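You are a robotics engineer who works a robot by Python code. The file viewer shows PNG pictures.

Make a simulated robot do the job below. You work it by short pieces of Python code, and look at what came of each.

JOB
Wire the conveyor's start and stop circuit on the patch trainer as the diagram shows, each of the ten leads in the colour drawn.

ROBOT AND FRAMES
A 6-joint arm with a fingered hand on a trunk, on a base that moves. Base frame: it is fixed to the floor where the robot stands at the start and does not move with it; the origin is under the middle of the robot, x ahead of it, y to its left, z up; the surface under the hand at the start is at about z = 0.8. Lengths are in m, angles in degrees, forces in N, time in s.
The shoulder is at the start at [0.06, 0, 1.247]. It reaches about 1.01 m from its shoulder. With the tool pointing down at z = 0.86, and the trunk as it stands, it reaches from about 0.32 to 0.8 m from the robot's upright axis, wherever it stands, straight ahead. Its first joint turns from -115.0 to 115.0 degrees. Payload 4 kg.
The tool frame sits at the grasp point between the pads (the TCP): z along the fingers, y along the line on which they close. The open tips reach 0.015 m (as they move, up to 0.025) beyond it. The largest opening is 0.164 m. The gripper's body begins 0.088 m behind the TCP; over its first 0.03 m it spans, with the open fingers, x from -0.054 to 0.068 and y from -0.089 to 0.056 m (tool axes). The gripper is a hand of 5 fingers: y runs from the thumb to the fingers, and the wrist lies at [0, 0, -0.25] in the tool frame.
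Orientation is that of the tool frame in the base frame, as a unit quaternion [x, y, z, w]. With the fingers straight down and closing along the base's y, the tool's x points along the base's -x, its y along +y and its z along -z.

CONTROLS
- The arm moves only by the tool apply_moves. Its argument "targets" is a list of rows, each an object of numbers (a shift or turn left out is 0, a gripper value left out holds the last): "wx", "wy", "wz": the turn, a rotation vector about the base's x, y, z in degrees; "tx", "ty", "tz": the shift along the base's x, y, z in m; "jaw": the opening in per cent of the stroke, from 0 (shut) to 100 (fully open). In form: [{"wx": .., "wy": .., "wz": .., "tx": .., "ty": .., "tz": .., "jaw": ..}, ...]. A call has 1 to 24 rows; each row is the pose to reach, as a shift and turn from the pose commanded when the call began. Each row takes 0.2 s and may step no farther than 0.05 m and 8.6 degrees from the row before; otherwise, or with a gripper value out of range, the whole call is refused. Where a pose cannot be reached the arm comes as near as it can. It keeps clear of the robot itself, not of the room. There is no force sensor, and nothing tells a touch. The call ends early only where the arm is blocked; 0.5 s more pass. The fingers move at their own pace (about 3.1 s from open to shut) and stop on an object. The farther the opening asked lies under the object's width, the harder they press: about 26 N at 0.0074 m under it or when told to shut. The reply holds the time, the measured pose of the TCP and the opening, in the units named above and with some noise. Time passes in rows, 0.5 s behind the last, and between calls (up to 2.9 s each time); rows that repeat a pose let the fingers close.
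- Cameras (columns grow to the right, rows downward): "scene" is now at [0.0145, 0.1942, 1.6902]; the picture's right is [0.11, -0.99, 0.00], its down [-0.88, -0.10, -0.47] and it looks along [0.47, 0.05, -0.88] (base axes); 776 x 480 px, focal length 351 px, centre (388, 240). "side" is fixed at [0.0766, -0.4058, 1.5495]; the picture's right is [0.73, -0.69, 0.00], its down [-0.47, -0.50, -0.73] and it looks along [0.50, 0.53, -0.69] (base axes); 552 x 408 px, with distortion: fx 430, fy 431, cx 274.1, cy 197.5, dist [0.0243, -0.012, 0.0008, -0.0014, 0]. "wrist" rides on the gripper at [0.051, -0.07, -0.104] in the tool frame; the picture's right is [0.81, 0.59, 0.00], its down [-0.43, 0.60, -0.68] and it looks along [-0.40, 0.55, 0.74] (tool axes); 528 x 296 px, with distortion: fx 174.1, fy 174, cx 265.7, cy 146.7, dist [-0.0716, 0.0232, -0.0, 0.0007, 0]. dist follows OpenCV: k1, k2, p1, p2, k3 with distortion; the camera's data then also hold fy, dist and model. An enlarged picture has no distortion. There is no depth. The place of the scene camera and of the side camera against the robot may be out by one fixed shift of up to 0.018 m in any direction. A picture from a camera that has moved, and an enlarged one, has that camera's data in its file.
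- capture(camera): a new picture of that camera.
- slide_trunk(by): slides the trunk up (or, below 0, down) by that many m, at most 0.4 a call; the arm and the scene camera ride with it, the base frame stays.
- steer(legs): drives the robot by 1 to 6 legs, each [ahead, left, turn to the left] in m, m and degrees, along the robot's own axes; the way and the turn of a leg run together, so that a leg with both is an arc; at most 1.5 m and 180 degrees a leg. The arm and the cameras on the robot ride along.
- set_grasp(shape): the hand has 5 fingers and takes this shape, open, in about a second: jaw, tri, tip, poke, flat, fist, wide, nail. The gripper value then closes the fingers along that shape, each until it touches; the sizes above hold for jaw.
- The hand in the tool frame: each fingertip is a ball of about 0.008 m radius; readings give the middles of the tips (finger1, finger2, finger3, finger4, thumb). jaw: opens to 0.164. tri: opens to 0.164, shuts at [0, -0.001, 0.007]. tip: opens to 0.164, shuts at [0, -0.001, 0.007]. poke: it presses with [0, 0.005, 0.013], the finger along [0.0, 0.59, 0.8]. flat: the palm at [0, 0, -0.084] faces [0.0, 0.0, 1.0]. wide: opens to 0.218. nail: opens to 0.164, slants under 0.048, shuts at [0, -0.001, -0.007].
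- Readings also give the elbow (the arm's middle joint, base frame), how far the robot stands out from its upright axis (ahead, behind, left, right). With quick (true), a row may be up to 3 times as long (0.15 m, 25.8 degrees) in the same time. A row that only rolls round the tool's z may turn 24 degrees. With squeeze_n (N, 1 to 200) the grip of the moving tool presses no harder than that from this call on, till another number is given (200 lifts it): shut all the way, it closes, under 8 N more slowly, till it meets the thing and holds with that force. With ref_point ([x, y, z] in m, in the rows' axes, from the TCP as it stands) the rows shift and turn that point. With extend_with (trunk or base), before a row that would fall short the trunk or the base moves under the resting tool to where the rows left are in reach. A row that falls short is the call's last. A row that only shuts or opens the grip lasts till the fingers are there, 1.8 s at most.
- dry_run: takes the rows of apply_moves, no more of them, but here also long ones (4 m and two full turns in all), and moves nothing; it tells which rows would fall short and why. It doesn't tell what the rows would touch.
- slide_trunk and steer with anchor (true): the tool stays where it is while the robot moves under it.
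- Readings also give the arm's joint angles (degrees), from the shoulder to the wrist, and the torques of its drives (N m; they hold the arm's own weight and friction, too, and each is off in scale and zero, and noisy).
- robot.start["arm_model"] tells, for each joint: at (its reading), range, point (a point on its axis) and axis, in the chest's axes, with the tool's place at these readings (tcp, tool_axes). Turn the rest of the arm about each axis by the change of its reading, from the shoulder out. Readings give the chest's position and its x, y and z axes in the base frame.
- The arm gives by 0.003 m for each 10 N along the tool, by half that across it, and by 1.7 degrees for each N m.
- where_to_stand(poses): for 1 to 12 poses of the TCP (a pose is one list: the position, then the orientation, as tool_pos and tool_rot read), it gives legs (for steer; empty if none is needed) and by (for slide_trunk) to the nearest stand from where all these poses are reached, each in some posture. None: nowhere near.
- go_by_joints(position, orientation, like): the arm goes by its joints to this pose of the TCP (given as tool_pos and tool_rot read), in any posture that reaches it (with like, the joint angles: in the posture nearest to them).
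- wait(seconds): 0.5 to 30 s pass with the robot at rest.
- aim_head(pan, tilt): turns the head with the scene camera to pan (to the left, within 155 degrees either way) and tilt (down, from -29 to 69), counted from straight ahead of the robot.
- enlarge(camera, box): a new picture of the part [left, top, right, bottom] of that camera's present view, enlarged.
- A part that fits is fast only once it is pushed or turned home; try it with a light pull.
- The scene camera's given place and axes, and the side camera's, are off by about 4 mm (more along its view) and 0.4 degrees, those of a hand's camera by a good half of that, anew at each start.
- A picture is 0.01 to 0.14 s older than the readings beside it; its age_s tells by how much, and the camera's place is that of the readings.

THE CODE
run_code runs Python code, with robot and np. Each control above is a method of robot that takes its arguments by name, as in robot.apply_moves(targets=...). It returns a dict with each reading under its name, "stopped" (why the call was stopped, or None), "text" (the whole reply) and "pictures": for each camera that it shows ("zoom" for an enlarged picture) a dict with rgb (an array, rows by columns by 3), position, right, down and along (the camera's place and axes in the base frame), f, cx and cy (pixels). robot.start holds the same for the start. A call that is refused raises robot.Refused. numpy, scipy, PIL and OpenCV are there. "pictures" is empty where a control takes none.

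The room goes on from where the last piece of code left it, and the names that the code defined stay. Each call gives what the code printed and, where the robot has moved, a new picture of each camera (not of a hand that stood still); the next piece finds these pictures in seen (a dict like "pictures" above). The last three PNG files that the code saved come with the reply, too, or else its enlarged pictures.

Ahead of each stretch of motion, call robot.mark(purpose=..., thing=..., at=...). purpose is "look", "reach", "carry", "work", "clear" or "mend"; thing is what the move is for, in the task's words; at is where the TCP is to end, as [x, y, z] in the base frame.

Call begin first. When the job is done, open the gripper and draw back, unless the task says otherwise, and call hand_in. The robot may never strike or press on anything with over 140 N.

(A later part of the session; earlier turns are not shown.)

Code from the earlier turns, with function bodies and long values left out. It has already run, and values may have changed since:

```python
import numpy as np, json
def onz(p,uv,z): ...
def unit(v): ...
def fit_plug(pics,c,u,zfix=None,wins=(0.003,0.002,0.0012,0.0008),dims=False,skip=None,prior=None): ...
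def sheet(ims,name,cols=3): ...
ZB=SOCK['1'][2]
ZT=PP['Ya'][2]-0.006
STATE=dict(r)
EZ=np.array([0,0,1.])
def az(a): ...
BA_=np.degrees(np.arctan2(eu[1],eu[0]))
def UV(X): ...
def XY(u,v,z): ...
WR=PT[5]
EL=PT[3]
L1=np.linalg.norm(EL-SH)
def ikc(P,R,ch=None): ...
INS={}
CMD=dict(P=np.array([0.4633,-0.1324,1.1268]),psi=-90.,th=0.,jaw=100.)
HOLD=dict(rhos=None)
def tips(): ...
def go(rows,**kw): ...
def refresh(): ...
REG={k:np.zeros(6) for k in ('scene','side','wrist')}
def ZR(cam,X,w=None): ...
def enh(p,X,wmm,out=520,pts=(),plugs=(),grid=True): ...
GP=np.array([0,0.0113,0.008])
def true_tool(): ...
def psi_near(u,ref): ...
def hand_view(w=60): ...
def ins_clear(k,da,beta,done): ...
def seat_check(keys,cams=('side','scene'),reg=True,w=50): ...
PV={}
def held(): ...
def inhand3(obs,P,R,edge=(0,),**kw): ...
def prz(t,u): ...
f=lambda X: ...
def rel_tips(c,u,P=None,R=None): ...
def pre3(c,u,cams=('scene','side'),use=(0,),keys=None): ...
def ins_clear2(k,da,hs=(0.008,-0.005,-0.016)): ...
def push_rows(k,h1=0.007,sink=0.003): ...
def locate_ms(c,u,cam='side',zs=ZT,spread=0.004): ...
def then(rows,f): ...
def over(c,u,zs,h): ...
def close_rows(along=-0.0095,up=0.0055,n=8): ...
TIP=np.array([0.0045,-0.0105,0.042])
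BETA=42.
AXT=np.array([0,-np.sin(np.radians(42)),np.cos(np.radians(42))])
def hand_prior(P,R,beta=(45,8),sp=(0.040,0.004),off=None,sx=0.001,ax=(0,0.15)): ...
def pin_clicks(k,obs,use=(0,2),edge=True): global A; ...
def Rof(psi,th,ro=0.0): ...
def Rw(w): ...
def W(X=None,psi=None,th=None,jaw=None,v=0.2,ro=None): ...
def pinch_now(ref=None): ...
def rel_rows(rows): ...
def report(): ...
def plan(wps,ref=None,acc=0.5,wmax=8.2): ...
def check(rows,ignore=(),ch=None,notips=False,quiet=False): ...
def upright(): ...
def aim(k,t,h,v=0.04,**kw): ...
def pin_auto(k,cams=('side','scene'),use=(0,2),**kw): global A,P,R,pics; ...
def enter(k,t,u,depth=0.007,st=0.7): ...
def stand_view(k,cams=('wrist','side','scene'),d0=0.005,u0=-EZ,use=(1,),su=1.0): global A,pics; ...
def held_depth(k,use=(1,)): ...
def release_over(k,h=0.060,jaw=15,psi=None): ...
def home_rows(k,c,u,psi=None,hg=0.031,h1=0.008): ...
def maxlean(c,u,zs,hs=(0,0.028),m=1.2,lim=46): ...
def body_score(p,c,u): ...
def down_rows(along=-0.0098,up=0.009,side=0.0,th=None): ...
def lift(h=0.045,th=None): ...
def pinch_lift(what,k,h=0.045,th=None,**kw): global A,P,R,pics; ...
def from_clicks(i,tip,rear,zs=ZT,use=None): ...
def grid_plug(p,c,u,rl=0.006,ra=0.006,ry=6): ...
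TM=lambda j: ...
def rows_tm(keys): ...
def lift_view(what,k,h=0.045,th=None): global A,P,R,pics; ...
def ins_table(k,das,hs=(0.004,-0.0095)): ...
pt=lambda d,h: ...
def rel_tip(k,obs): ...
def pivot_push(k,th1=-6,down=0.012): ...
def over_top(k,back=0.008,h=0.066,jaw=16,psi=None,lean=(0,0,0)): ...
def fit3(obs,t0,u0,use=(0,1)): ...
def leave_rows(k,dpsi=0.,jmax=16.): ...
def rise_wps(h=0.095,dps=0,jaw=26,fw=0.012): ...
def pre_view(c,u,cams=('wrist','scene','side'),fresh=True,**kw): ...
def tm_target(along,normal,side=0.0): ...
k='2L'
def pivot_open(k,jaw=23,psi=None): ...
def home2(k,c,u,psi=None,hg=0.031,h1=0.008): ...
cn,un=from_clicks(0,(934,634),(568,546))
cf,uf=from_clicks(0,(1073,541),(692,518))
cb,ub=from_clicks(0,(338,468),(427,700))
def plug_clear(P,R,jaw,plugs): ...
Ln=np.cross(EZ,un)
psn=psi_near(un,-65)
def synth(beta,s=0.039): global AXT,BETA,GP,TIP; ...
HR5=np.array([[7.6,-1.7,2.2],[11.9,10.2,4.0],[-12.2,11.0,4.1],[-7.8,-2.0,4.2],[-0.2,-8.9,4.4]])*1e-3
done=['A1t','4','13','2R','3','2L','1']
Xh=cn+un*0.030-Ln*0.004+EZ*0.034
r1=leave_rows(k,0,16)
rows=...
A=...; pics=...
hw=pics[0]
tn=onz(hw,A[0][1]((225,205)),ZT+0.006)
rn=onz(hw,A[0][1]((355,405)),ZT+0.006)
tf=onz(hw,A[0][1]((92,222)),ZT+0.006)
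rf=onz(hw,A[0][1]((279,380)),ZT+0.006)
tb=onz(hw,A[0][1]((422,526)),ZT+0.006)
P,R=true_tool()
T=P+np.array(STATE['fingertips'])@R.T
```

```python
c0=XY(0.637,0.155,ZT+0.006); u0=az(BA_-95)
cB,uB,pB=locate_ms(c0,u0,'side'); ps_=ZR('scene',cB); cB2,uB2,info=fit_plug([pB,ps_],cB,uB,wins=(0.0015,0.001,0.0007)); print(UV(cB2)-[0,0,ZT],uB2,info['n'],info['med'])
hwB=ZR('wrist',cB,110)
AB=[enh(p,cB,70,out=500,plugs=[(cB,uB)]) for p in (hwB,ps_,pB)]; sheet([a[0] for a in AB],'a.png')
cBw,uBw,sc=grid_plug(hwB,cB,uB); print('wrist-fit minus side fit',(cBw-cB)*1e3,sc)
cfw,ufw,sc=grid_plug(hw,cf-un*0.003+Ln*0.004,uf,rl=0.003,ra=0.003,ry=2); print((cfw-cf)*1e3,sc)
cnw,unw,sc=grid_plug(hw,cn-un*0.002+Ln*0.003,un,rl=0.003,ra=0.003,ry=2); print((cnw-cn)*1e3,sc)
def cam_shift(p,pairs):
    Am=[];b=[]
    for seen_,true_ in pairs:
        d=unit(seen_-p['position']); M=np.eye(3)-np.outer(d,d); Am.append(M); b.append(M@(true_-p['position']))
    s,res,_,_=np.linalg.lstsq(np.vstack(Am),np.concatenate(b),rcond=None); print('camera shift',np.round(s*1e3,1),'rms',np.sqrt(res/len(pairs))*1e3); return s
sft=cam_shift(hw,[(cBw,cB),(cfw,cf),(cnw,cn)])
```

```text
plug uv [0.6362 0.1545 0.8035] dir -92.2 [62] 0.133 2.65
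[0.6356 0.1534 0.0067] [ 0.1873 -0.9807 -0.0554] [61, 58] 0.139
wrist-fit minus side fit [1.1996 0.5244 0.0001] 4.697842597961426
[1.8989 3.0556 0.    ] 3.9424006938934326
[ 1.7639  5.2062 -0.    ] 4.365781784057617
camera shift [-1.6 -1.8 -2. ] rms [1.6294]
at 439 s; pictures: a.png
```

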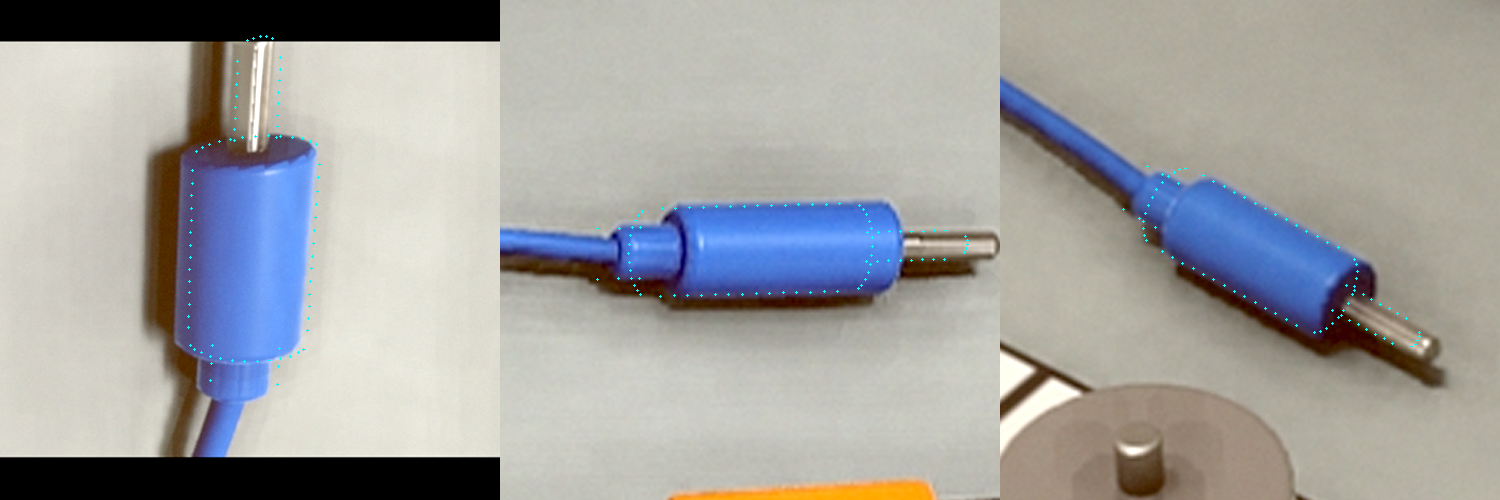

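```python
ref={}
for nm_,(c_,u_) in dict(B=(cB,uB),f=(cf,uf),n=(cn,un)).items():
    r=0.006 if nm_=='B' else 0.003
    a=grid_plug(ZR('scene',c_),c_,u_,rl=0.002,ra=r,ry=2); ref[nm_]=a; print(nm_,np.round((a[0]-c_)*1e3,1),a[2])
b=grid_plug(pB,ref['B'][0],ref['B'][1],rl=0.002,ra=0.003,ry=2); print('side-scene',(b[0]-ref['B'][0])*1e3)
sft=cam_shift(hw,[(cBw,ref['B'][0]),(cfw,ref['f'][0]),(cnw,ref['n'][0])])
hs_=dict(hw,position=hw['position']+sft)
sheet([enh(hs_,cn,100,out=620,plugs=[ref['f'][:2],ref['n'][:2]])[0],enh(pics[1],cn,100,out=620,plugs=[ref['f'][:2],ref['n'][:2]],pts=T+sft)[0],enh(dict(hwB,position=hwB['position']+sft),cB,70,out=620,plugs=[ref['B'][:2]])[0]],'a.png')
```

```text
B [ 0.6 -4.  -0. ] 4.756162166595459
f [ 1.7 -0.7  0. ] 4.589756011962891
n [ 0.9 -2.5  0. ] 4.623713493347168
side-scene [-0.0015  0.0099  0.    ]
camera shift [-0.6 -5.1 -0.5] rms [1.5101]
at 439 s; pictures: a.png
```

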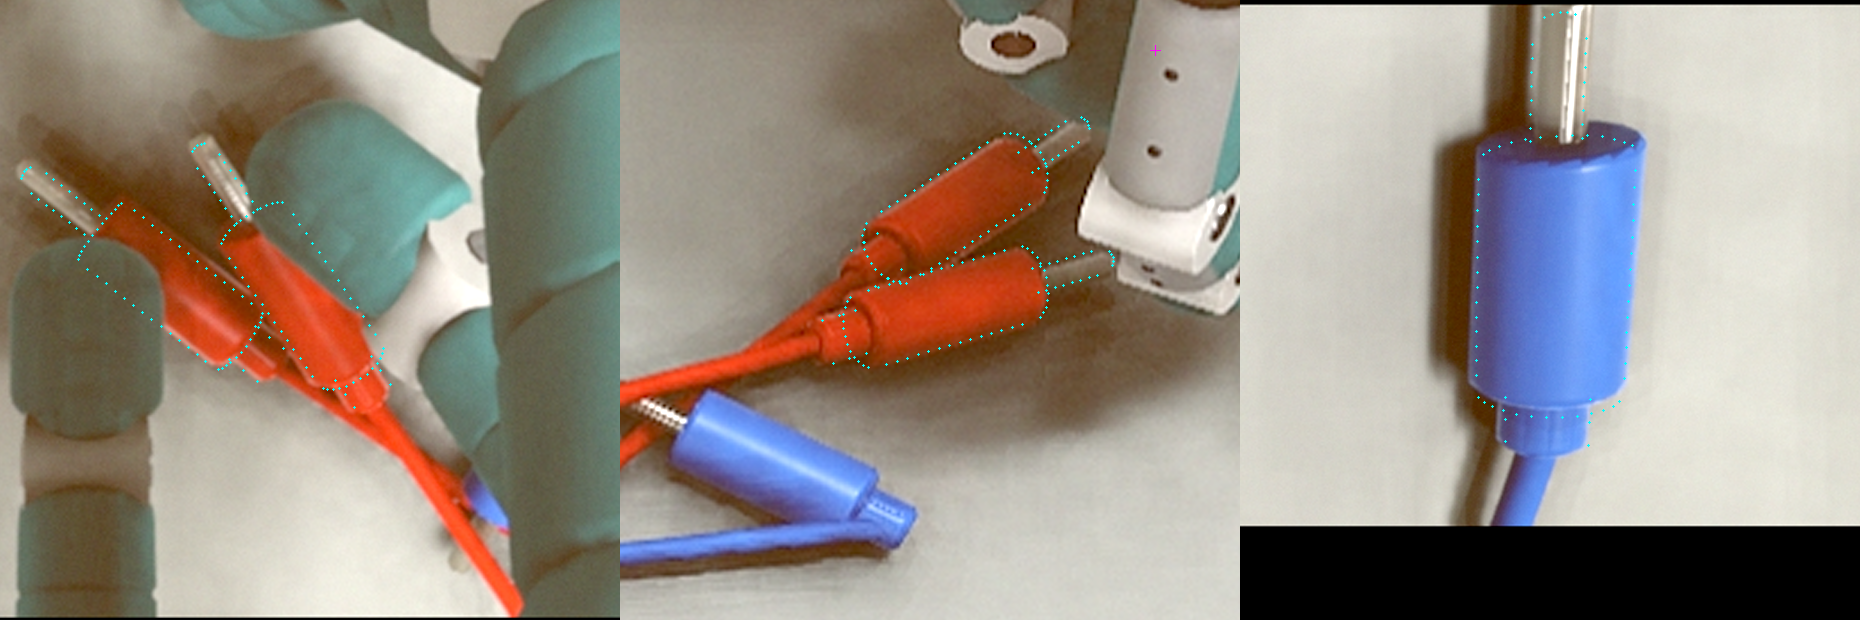

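```python
d=ref['f'][0]-ref['n'][0]; un=ref['n'][1]; Ln=np.cross(EZ,un); print('Rf in Rn frame',d@un*1e3,d@Ln*1e3,np.degrees(np.arcsin(np.cross(un,ref['f'][1])[2])))
cw=(cnw+cfw-d)/2; P,R=true_tool(); tl=rel_tips(cw,un,P,R); PV.update(tl=tl,u=un,c=cw); print(tl*1e3)
psn=psi_near(un,CMD['psi']); z=0.0055
K=[(tm_target(0.038,0.014,-0.006),psn,12,None,3),(tm_target(0.038,z,-0.006),None,11,None,2),(tm_target(0.033,z,0.0005),None,None,None,2),(tm_target(0.020,z,0.0005),None,12,None,3),(tm_target(0.004,z,0.0005),None,16,None,4),(tm_target(-0.006,z,0.0005),None,30,None,3)]
rows=rows_tm(K)
if check(rows):
    go(rows); c2,u2=pre_view(cw,un,ry=12)
```

```text
Rf in Rn frame 12.139809262457812 17.740484515293684 16.773676884238807
[[ 29.9643 -21.5031  35.3179]
 [ 31.7305  12.1596  35.525 ]]
17 rows; joints [   3.   58.   60.  -47.   36. -121.] [ 13.  66.  80. -12.  48. -82.] jump 10 OK | nearest [(0.2, 'table', 'f2tip', 4), (27.5, 'wall', 'f4', 6), (125.7, 'board', 'f1', 16)]
t 442.6 err mm [ 1.1 -1.5  0.1] deg [ 0.4 -0.1  0.1] width 0.0398 q [  4.  57.  80. -47.  36. -82.] stopped None
true-cmd [1.6 2.9 0.8] plug moved [-1.5 -0.3 -0. ] -1.0 score 5.0 | tips along/left/normal [[-7.3, -15.4, 4.0], [-8.6, 18.9, 3.0]] heights [10.  9.]
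at 443 s; pictures: scene, wrist, side, a.png
```

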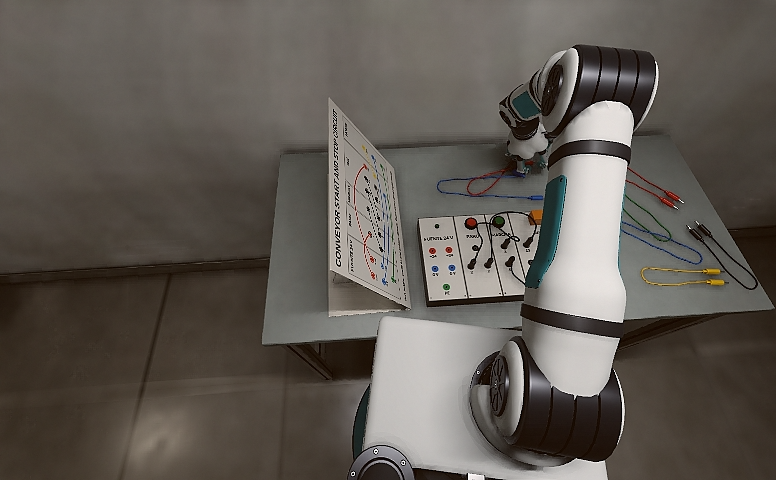

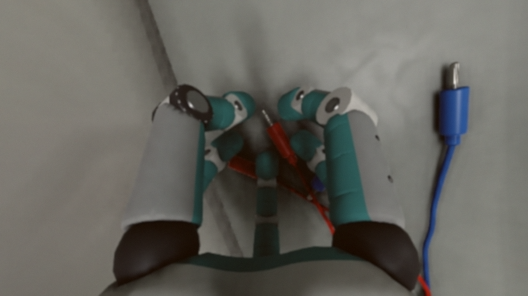

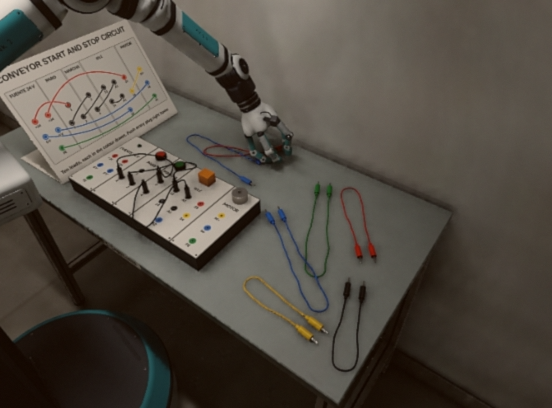

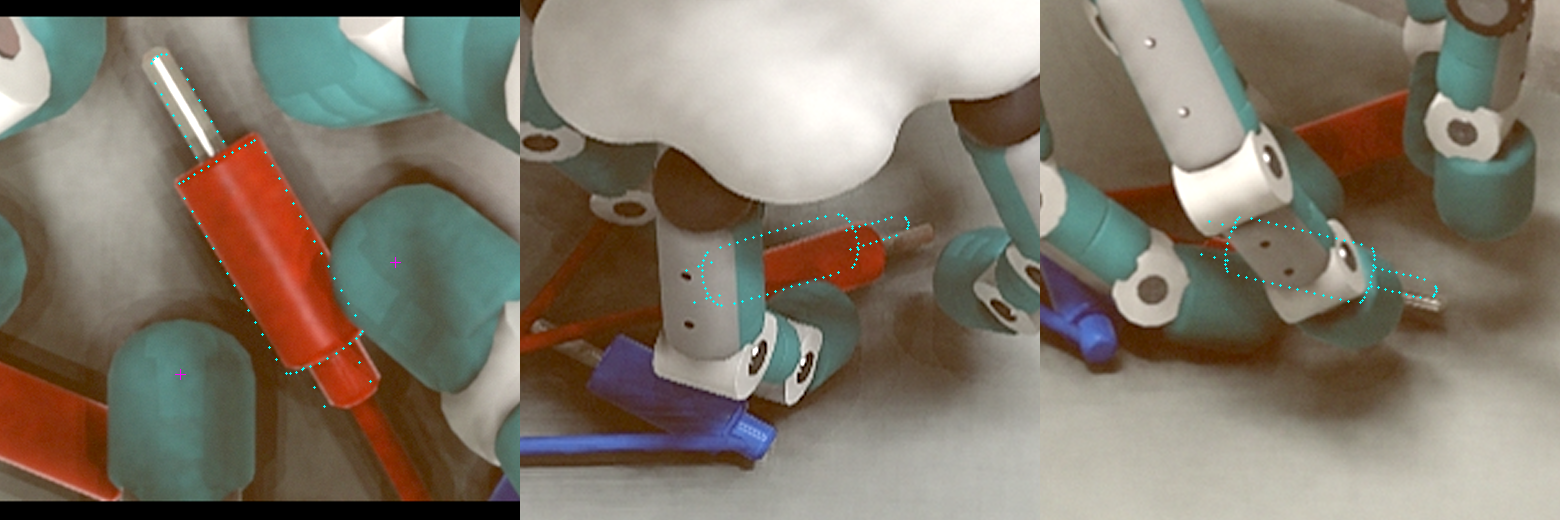

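```python
X0=tm_target(-0.008,0.0036,0.0)
rows=rows_tm([(X0,None,36,22,1),(X0,None,40,18,1),(X0,None,None,12,2),(X0,None,None,5,1),(X0,None,None,5,1)])
if check(rows):
    go(rows,squeeze_n=10); print(held())
    A,pics,P,R=hand_view()
```

```text
6 rows; joints [ -1.  58.  82. -67.  37. -69.] [  1.  59.  84. -60.  39. -60.] jump 13 OK | nearest [(0.4, 'table', 'f2tip', 0), (48.3, 'wall', 'f4', 0), (123.3, 'board', 'f1', 0)]
t 444.5 err mm [ 2.3 -1.9  0.7] deg [0.1 0.2 0.2] width 0.0265 q [ -0.  58.  84. -67.  39. -61.] stopped None
tips mm [[10.3, -5.5, 1.0], [8.7, 6.5, 1.1], [-12.3, 10.8, 3.5], [-9.4, -3.1, -0.6], [0.5, -15.0, 2.6]]
True
at 445 s; pictures: scene, wrist, side, a.png
```

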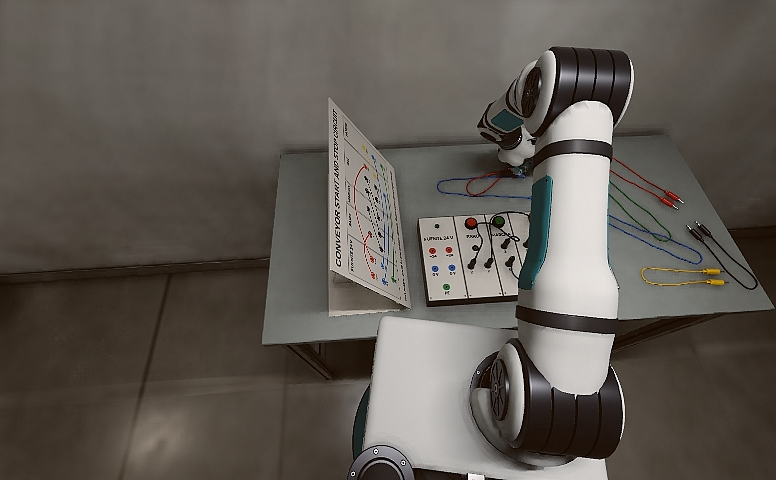

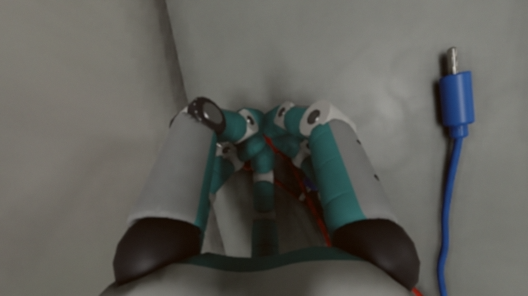

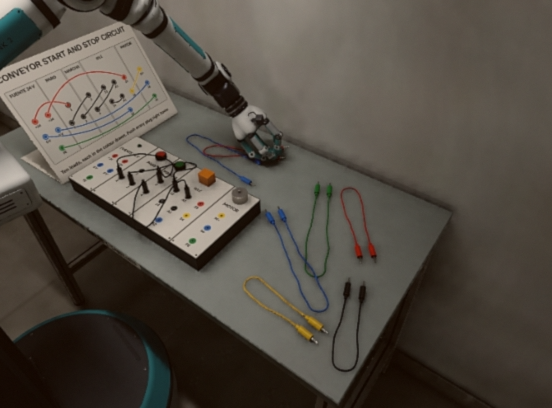

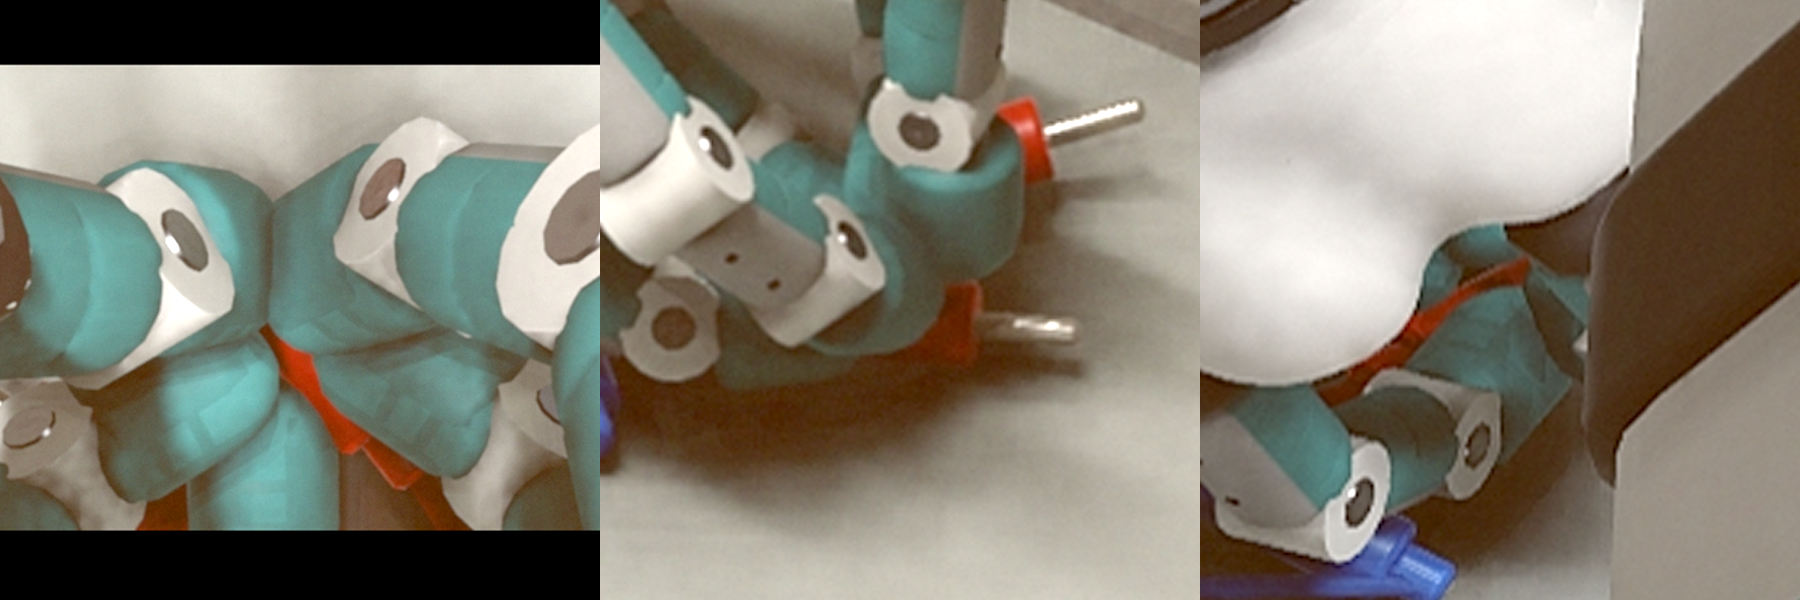

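```python
robot.mark(purpose='mend',thing='grip on the red plug',at=[float(x) for x in CMD['P']])
rows=rows_tm([(None,None,None,14,1),(None,None,None,23,2)])
go(rows); tips(); c2,u2=pre_view(c2,u2,ry=14,rl=0.008,ra=0.008)
```

```text
t 446.0 err mm [ 0.9 -0.8  0.7] deg [0.2 0.  0.2] width 0.0389 q [  0.  58.  84. -66.  39. -63.] stopped None
tips mm [[25.4, -7.7, 6.0], [15.0, 21.5, 5.6], [-16.4, 23.8, 6.5], [-25.1, -7.6, 5.8], [0.3, -26.7, 6.2]]
true-cmd [2.8 2.6 3.7] plug moved [ 1.5 -0.4  0. ] 5.0 score 4.83 | tips along/left/normal [[-9.4, -14.5, 7.9], [-8.4, 16.9, 5.7]] heights [13.9 11.7]
at 447 s; pictures: scene, wrist, side, a.png
```

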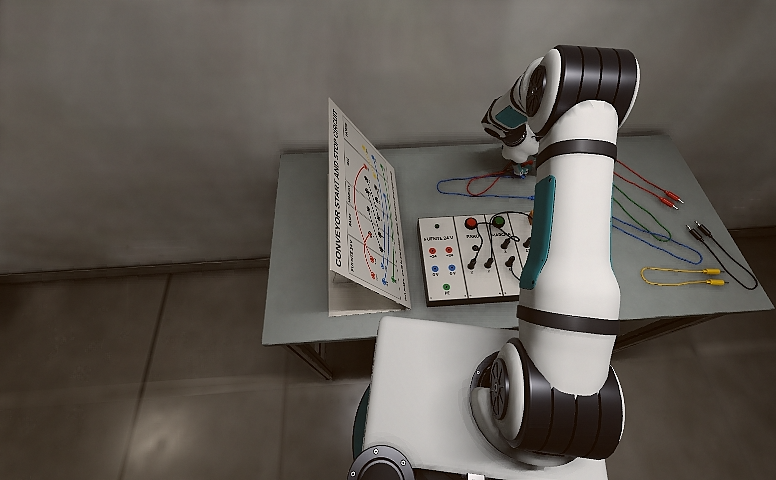

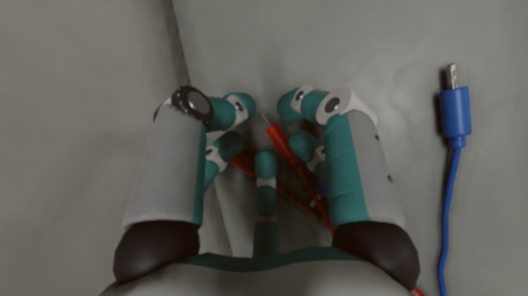

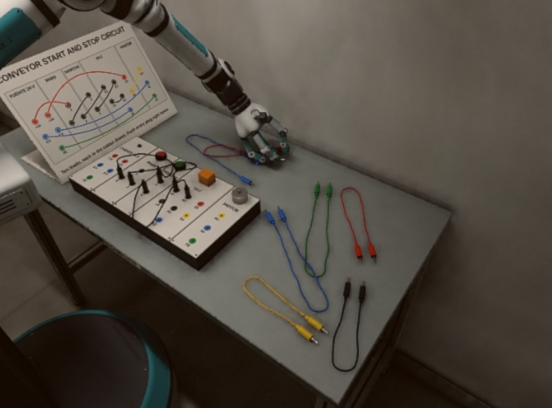

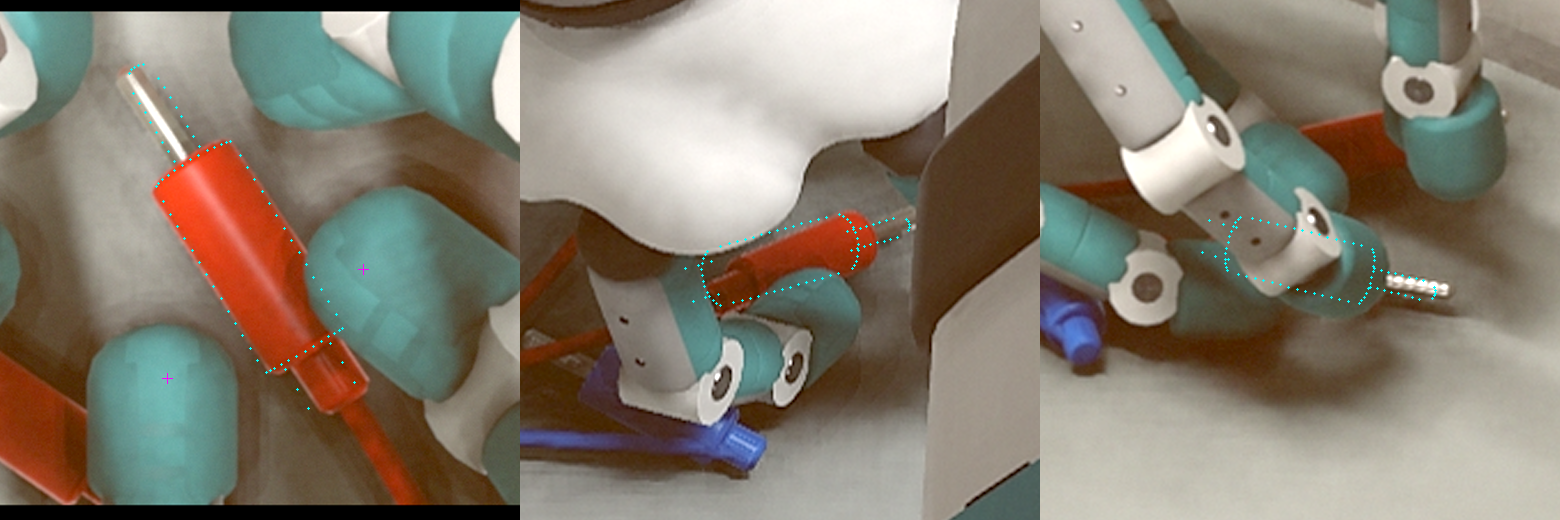

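```python
PV['tl'][:,2]=[5.8e-3,5.8e-3]
psn=psi_near(u2,CMD['psi']); L2=np.cross(EZ,u2)
X0=tm_target(-0.007,0.0022,0.0); X1=X0+un*0.025-Ln*0.006
rows=rows_tm([(X0+EZ*0.001,psn,33,22,1),(X0,None,29,21,1),(X0,None,None,14,2),(X0,None,None,13,1),(X1+EZ*0.001,psn-3,None,None,3),(X1,None,None,18,1),(X1,None,None,23,1),(X1-u2*0.001+EZ*0.0006,None,45,None,2)])
if check(rows):
    go(rows,squeeze_n=10); tips(); c2,u2=pre_view(c2+un*0.025-Ln*0.006,u2,ry=14,rl=0.008,ra=0.008)
```

```text
Traceback (most recent call last):
  File "code206", line 6, in <module>
    if check(rows):
       ~~~~~^^^^^^
  File "code147", line 51, in check
    R=Rw(w); q=ikc(w['P'],R,ch)
               ~~~^^^^^^^^^^^^^
  File "code14", line 9, in ikc
    if d>L1+L2-1e-4: return None
       ^^^^^^^^^^^^
ValueError: The truth value of an array with more than one element is ambiguous. Use a.any() or a.all()
at 447 s; pictures: none, as the robot has not moved
```

```python
import linecache
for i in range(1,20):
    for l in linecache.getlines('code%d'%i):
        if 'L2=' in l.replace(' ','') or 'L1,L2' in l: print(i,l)
pp=np.array(robot.start['arm_model']['point']); L2=float(np.linalg.norm(pp[5]-pp[3])); print(L1,L2,np.linalg.norm(pp[3]-pp[1]))
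print(np.round(ikc(CMD['P'],Rw(CMD)),1),STATE['joint angles'])
```

```text
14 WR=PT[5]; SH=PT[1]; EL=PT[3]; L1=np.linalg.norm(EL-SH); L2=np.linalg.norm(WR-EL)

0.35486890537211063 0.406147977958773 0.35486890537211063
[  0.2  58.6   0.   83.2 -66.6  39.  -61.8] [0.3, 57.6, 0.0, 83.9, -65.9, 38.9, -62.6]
at 447 s; pictures: none, as the robot has not moved
```

```python
L2=np.linalg.norm(WR-EL)
if check(rows):
    go(rows,squeeze_n=10); tips(); c2,u2=pre_view(c2+un*0.025-Ln*0.006,u2,ry=14,rl=0.008,ra=0.008)
```

```text
12 rows; joints [  1.  58.  78. -76.  33. -87.] [  6.  60.  83. -45.  40. -55.] jump 18 OK | nearest [(-3.2, 'table', 'f2tip', 1), (45.3, 'wall', 'f4', 9), (120.3, 'board', 'f1', 11)]
t 450.0 err mm [ 1.7 -0.5  0.9] deg [ 0.2 -0.2 -0.2] width 0.0372 q [  2.  59.  84. -76.  40. -55.] stopped None
tips mm [[26.1, -7.5, 7.7], [16.3, 22.0, 6.3], [-15.2, 22.6, 5.5], [-25.1, -7.6, 5.8], [0.3, -26.7, 6.2]]
true-cmd [2.3 2.5 1.7] plug moved [-1.4  0.4 -0. ] -6.0 score 5.0 | tips along/left/normal [[-5.6, -17.1, 1.9], [-8.1, 14.3, 2.1]] heights [7.9 8.1]
at 450 s; pictures: scene, wrist, side, a.png
```

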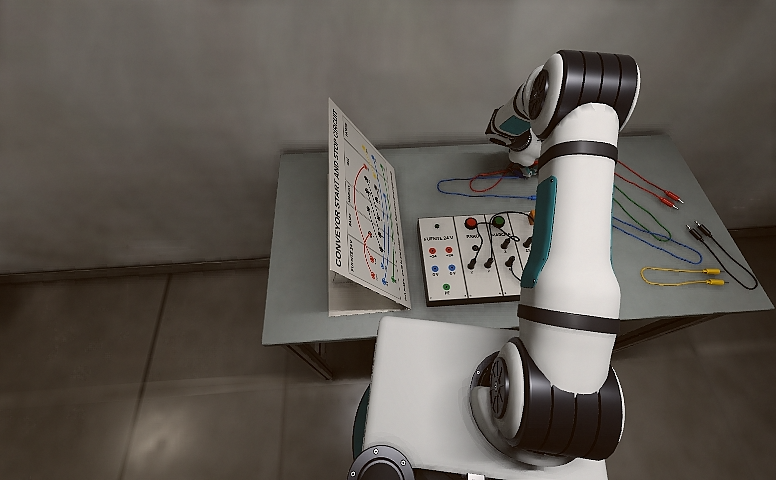

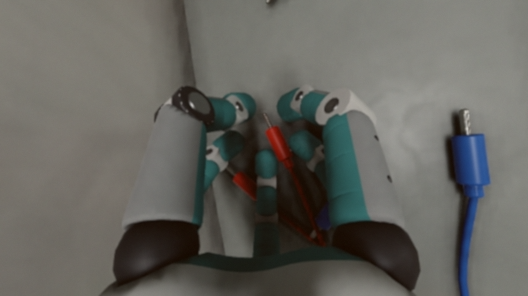

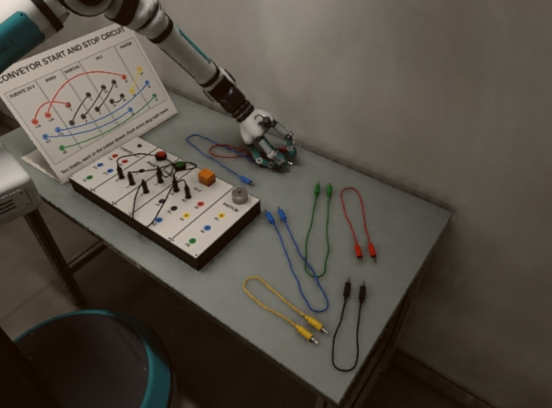

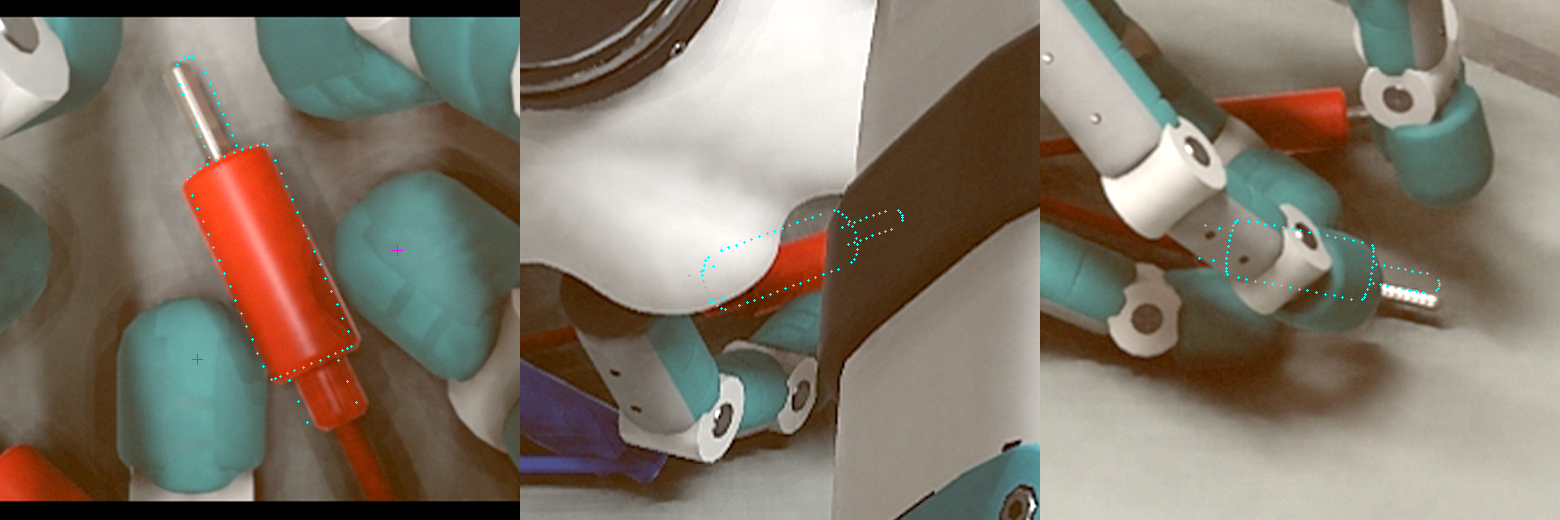

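```python
X0=tm_target(-0.008,0.0024,-0.0004)
rows=rows_tm([(X0,CMD['psi']-2,44.5,19,1),(X0,None,None,12,2),(X0,None,None,12,1),(X0+EZ*0.0005,None,None,5,1),(X0+EZ*0.001,None,None,5,1)])
if check(rows):
    robot.mark(purpose='reach',thing='first plug of a red lead',at=[float(x) for x in rows[-1]['P']])
    go(rows,squeeze_n=10); T=tips()
    if T[1][0]-T[2][0]>0.023: lift_view('red plug','1',h=0.05)
    else: A,pics,P,R=hand_view()
```

```text
6 rows; joints [  0.  61.  82. -74.  41. -56.] [  1.  61.  82. -73.  41. -54.] jump 3 OK | nearest [(-2.2, 'table', 'f2tip', 0), (51.6, 'wall', 'f4', 0), (122.0, 'board', 'f1', 0)]
t 451.7 err mm [ 0.6 -1.9  0.9] deg [0.4 0.2 0.2] width 0.0256 q [  1.  60.  83. -74.  41. -55.] stopped None
tips mm [[9.4, -2.6, 0.1], [11.8, 9.4, 3.3], [-11.0, 9.6, 3.4], [-8.2, -3.3, 0.1], [-0.1, -12.8, 2.0]]
at 452 s; pictures: scene, wrist, side, a.png
```

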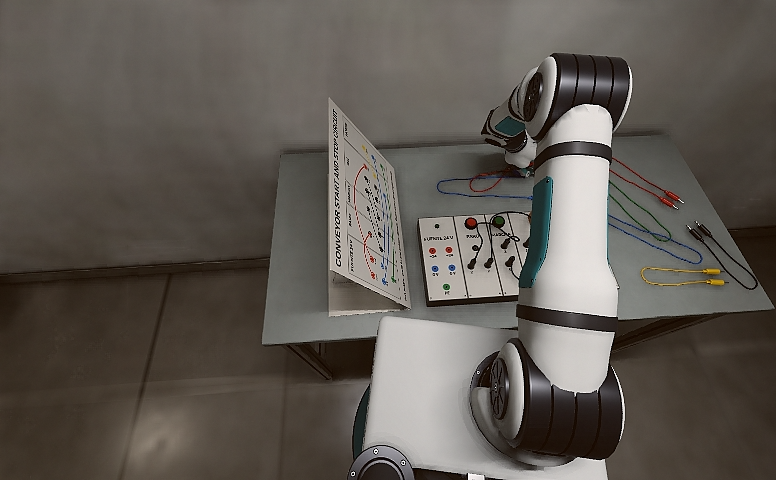

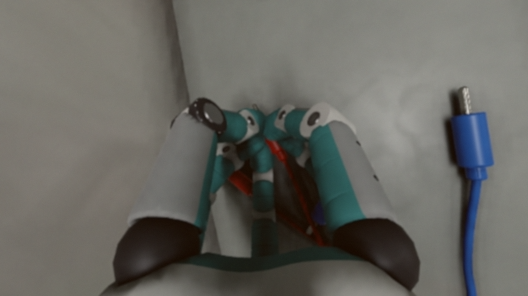

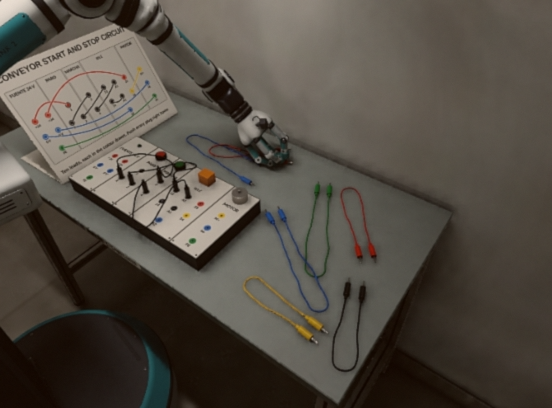

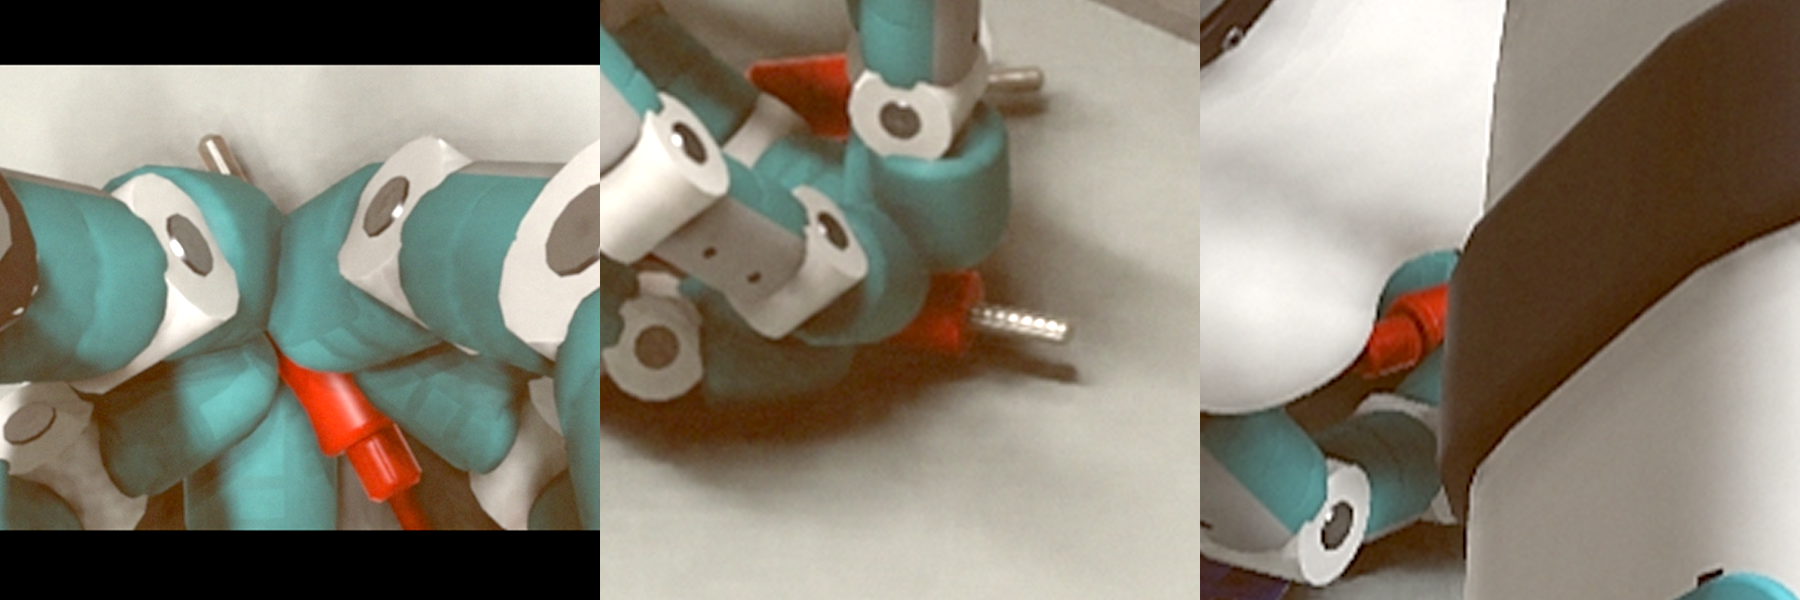

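```python
lift_view('red plug','1',h=0.055)
```

```text
tips mm [[9.4, -2.6, 0.1], [11.8, 9.4, 3.3], [-11.0, 9.6, 3.4], [-8.2, -3.3, 0.1], [-0.1, -12.8, 2.0]]
t 453.3 err mm [ 2.  -1.8 -0.6] deg [ 0.2 -0.2  0.3] width 0.0233 q [  1.  53.  86. -70.  42. -59.] stopped None
tips mm [[8.4, -2.5, 1.1], [11.8, 9.4, 3.3], [-11.0, 8.9, 4.5], [-8.6, -2.5, 0.9], [-0.2, -11.2, 3.3]]
at 454 s; pictures: scene, wrist, side, a.png
```

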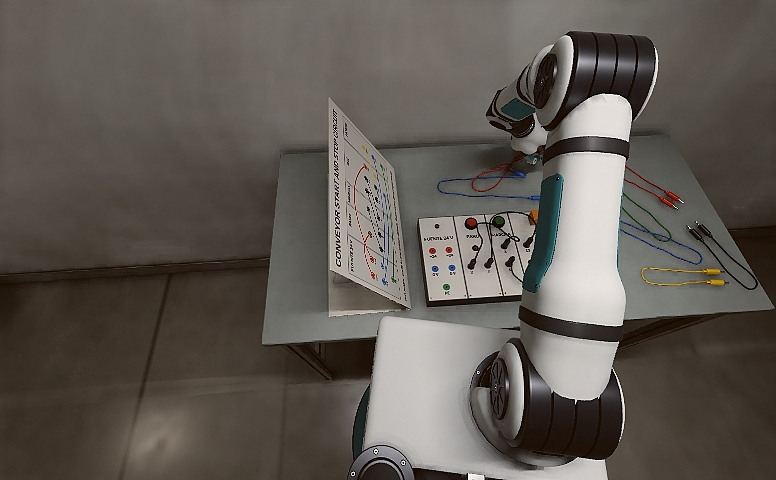

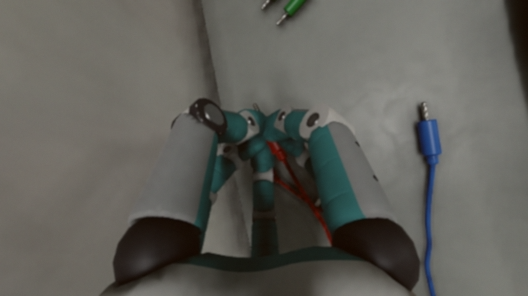

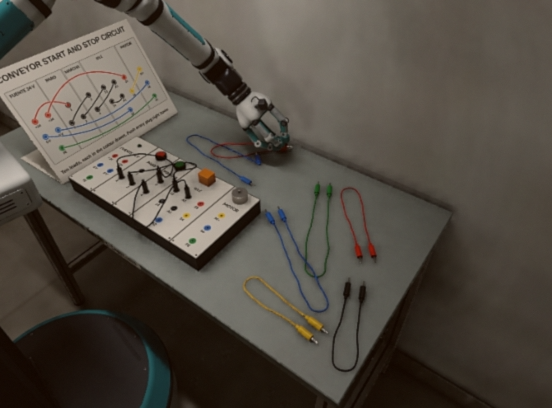

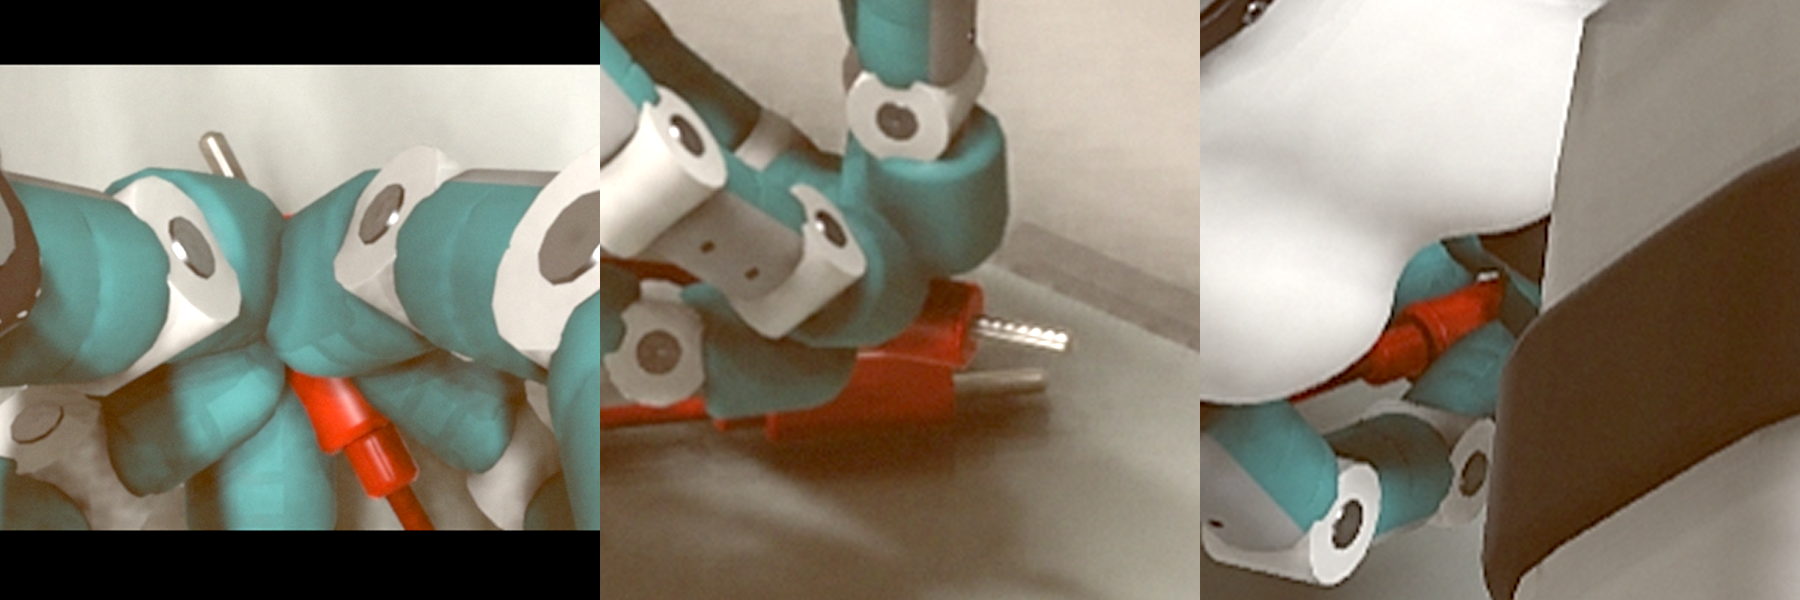

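```python
t,u=inhand3([(0,(211,141),0.0),(0,(392,484),0.053)],P,R,edge=(),beta=(45,5),sp=(0.039,0.002))
RE=TIP-AXT*0.053; print(UV(pinch_now(RE)),CMD['psi'])
rows=plan([W(XY(0.71,0.20,ZT+0.19),psi=-95,th=18,v=0.16),W(XY(0.665,0.275,ZT+0.33),psi=-145,th=-22,v=0.14),W(XY(0.67,0.28,ZT+0.42),psi=-175,th=-42,v=0.08),W(XY(0.675,0.28,ZT+0.50),psi=-185,th=-48,v=0.07)],ref=RE)
check(rows)
```

```text
tip [ -1.9 -15.1  33.2] axis [-0.048 -0.706  0.707] beta 44.9 pinch from tip 37.9 off axis 3.5 thumb behind tip 24.0 [ 0.01 -0.01  0.01 -0.01  0.1  -0.1  -0.06 -0.11 -0.  ]
[0.7498 0.1447 0.8591] -65.19412901722379
25 rows; joints [  0. -11.  81. -62.  25. -79.] [ 12.  53. 121.  27.  63.   7.] jump 12 OK | nearest [(63.8, 'wall', 'f4', 0), (69.2, 'table', 'f3tip', 0), (133.5, 'board', 'f2', 0)]
at 454 s; pictures: none, as the robot has not moved
```

```python
rows=plan([W(XY(0.715,0.19,ZT+0.17),psi=-95,th=8,v=0.14),W(XY(0.665,0.275,ZT+0.32),psi=-150,th=-35,v=0.14),W(XY(0.67,0.28,ZT+0.42),psi=-178,th=-44,v=0.08),W(XY(0.675,0.28,ZT+0.50),psi=-185,th=-46,v=0.07)],ref=RE)
if check(rows):
    robot.mark(purpose='carry',thing='red lead, drawn out from under the blue lead',at=[float(x) for x in rows[-1]['P']]); go(rows); tips()
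    refresh(); X=XY(0.69,0.27,ZT+0.03)
    sheet([enh(ZR(cam,X,w),X,300,out=800)[0] for cam,w in (('side',150),('scene',130))],'a.png')
```

```text
27 rows; joints [  1. -11.  79. -59.  22. -89.] [ 16.  52. 124.  43.  59.   6.] jump 13 OK | nearest [(63.5, 'wall', 'f4', 0), (68.5, 'table', 'f3tip', 0), (134.1, 'board', 'f2', 0)]
t 460.0 err mm [ 1.6 -0.7 -0.6] deg [-0.   0.3 -0.1] width 0.0232 q [  2. -10. 114.  -5.  31.   6.] stopped None
tips mm [[8.4, -2.5, 1.1], [11.8, 9.4, 3.3], [-11.0, 8.9, 4.5], [-8.6, -2.5, 0.9], [-0.2, -11.2, 3.3]]
at 461 s; pictures: scene, wrist, side, a.png
```

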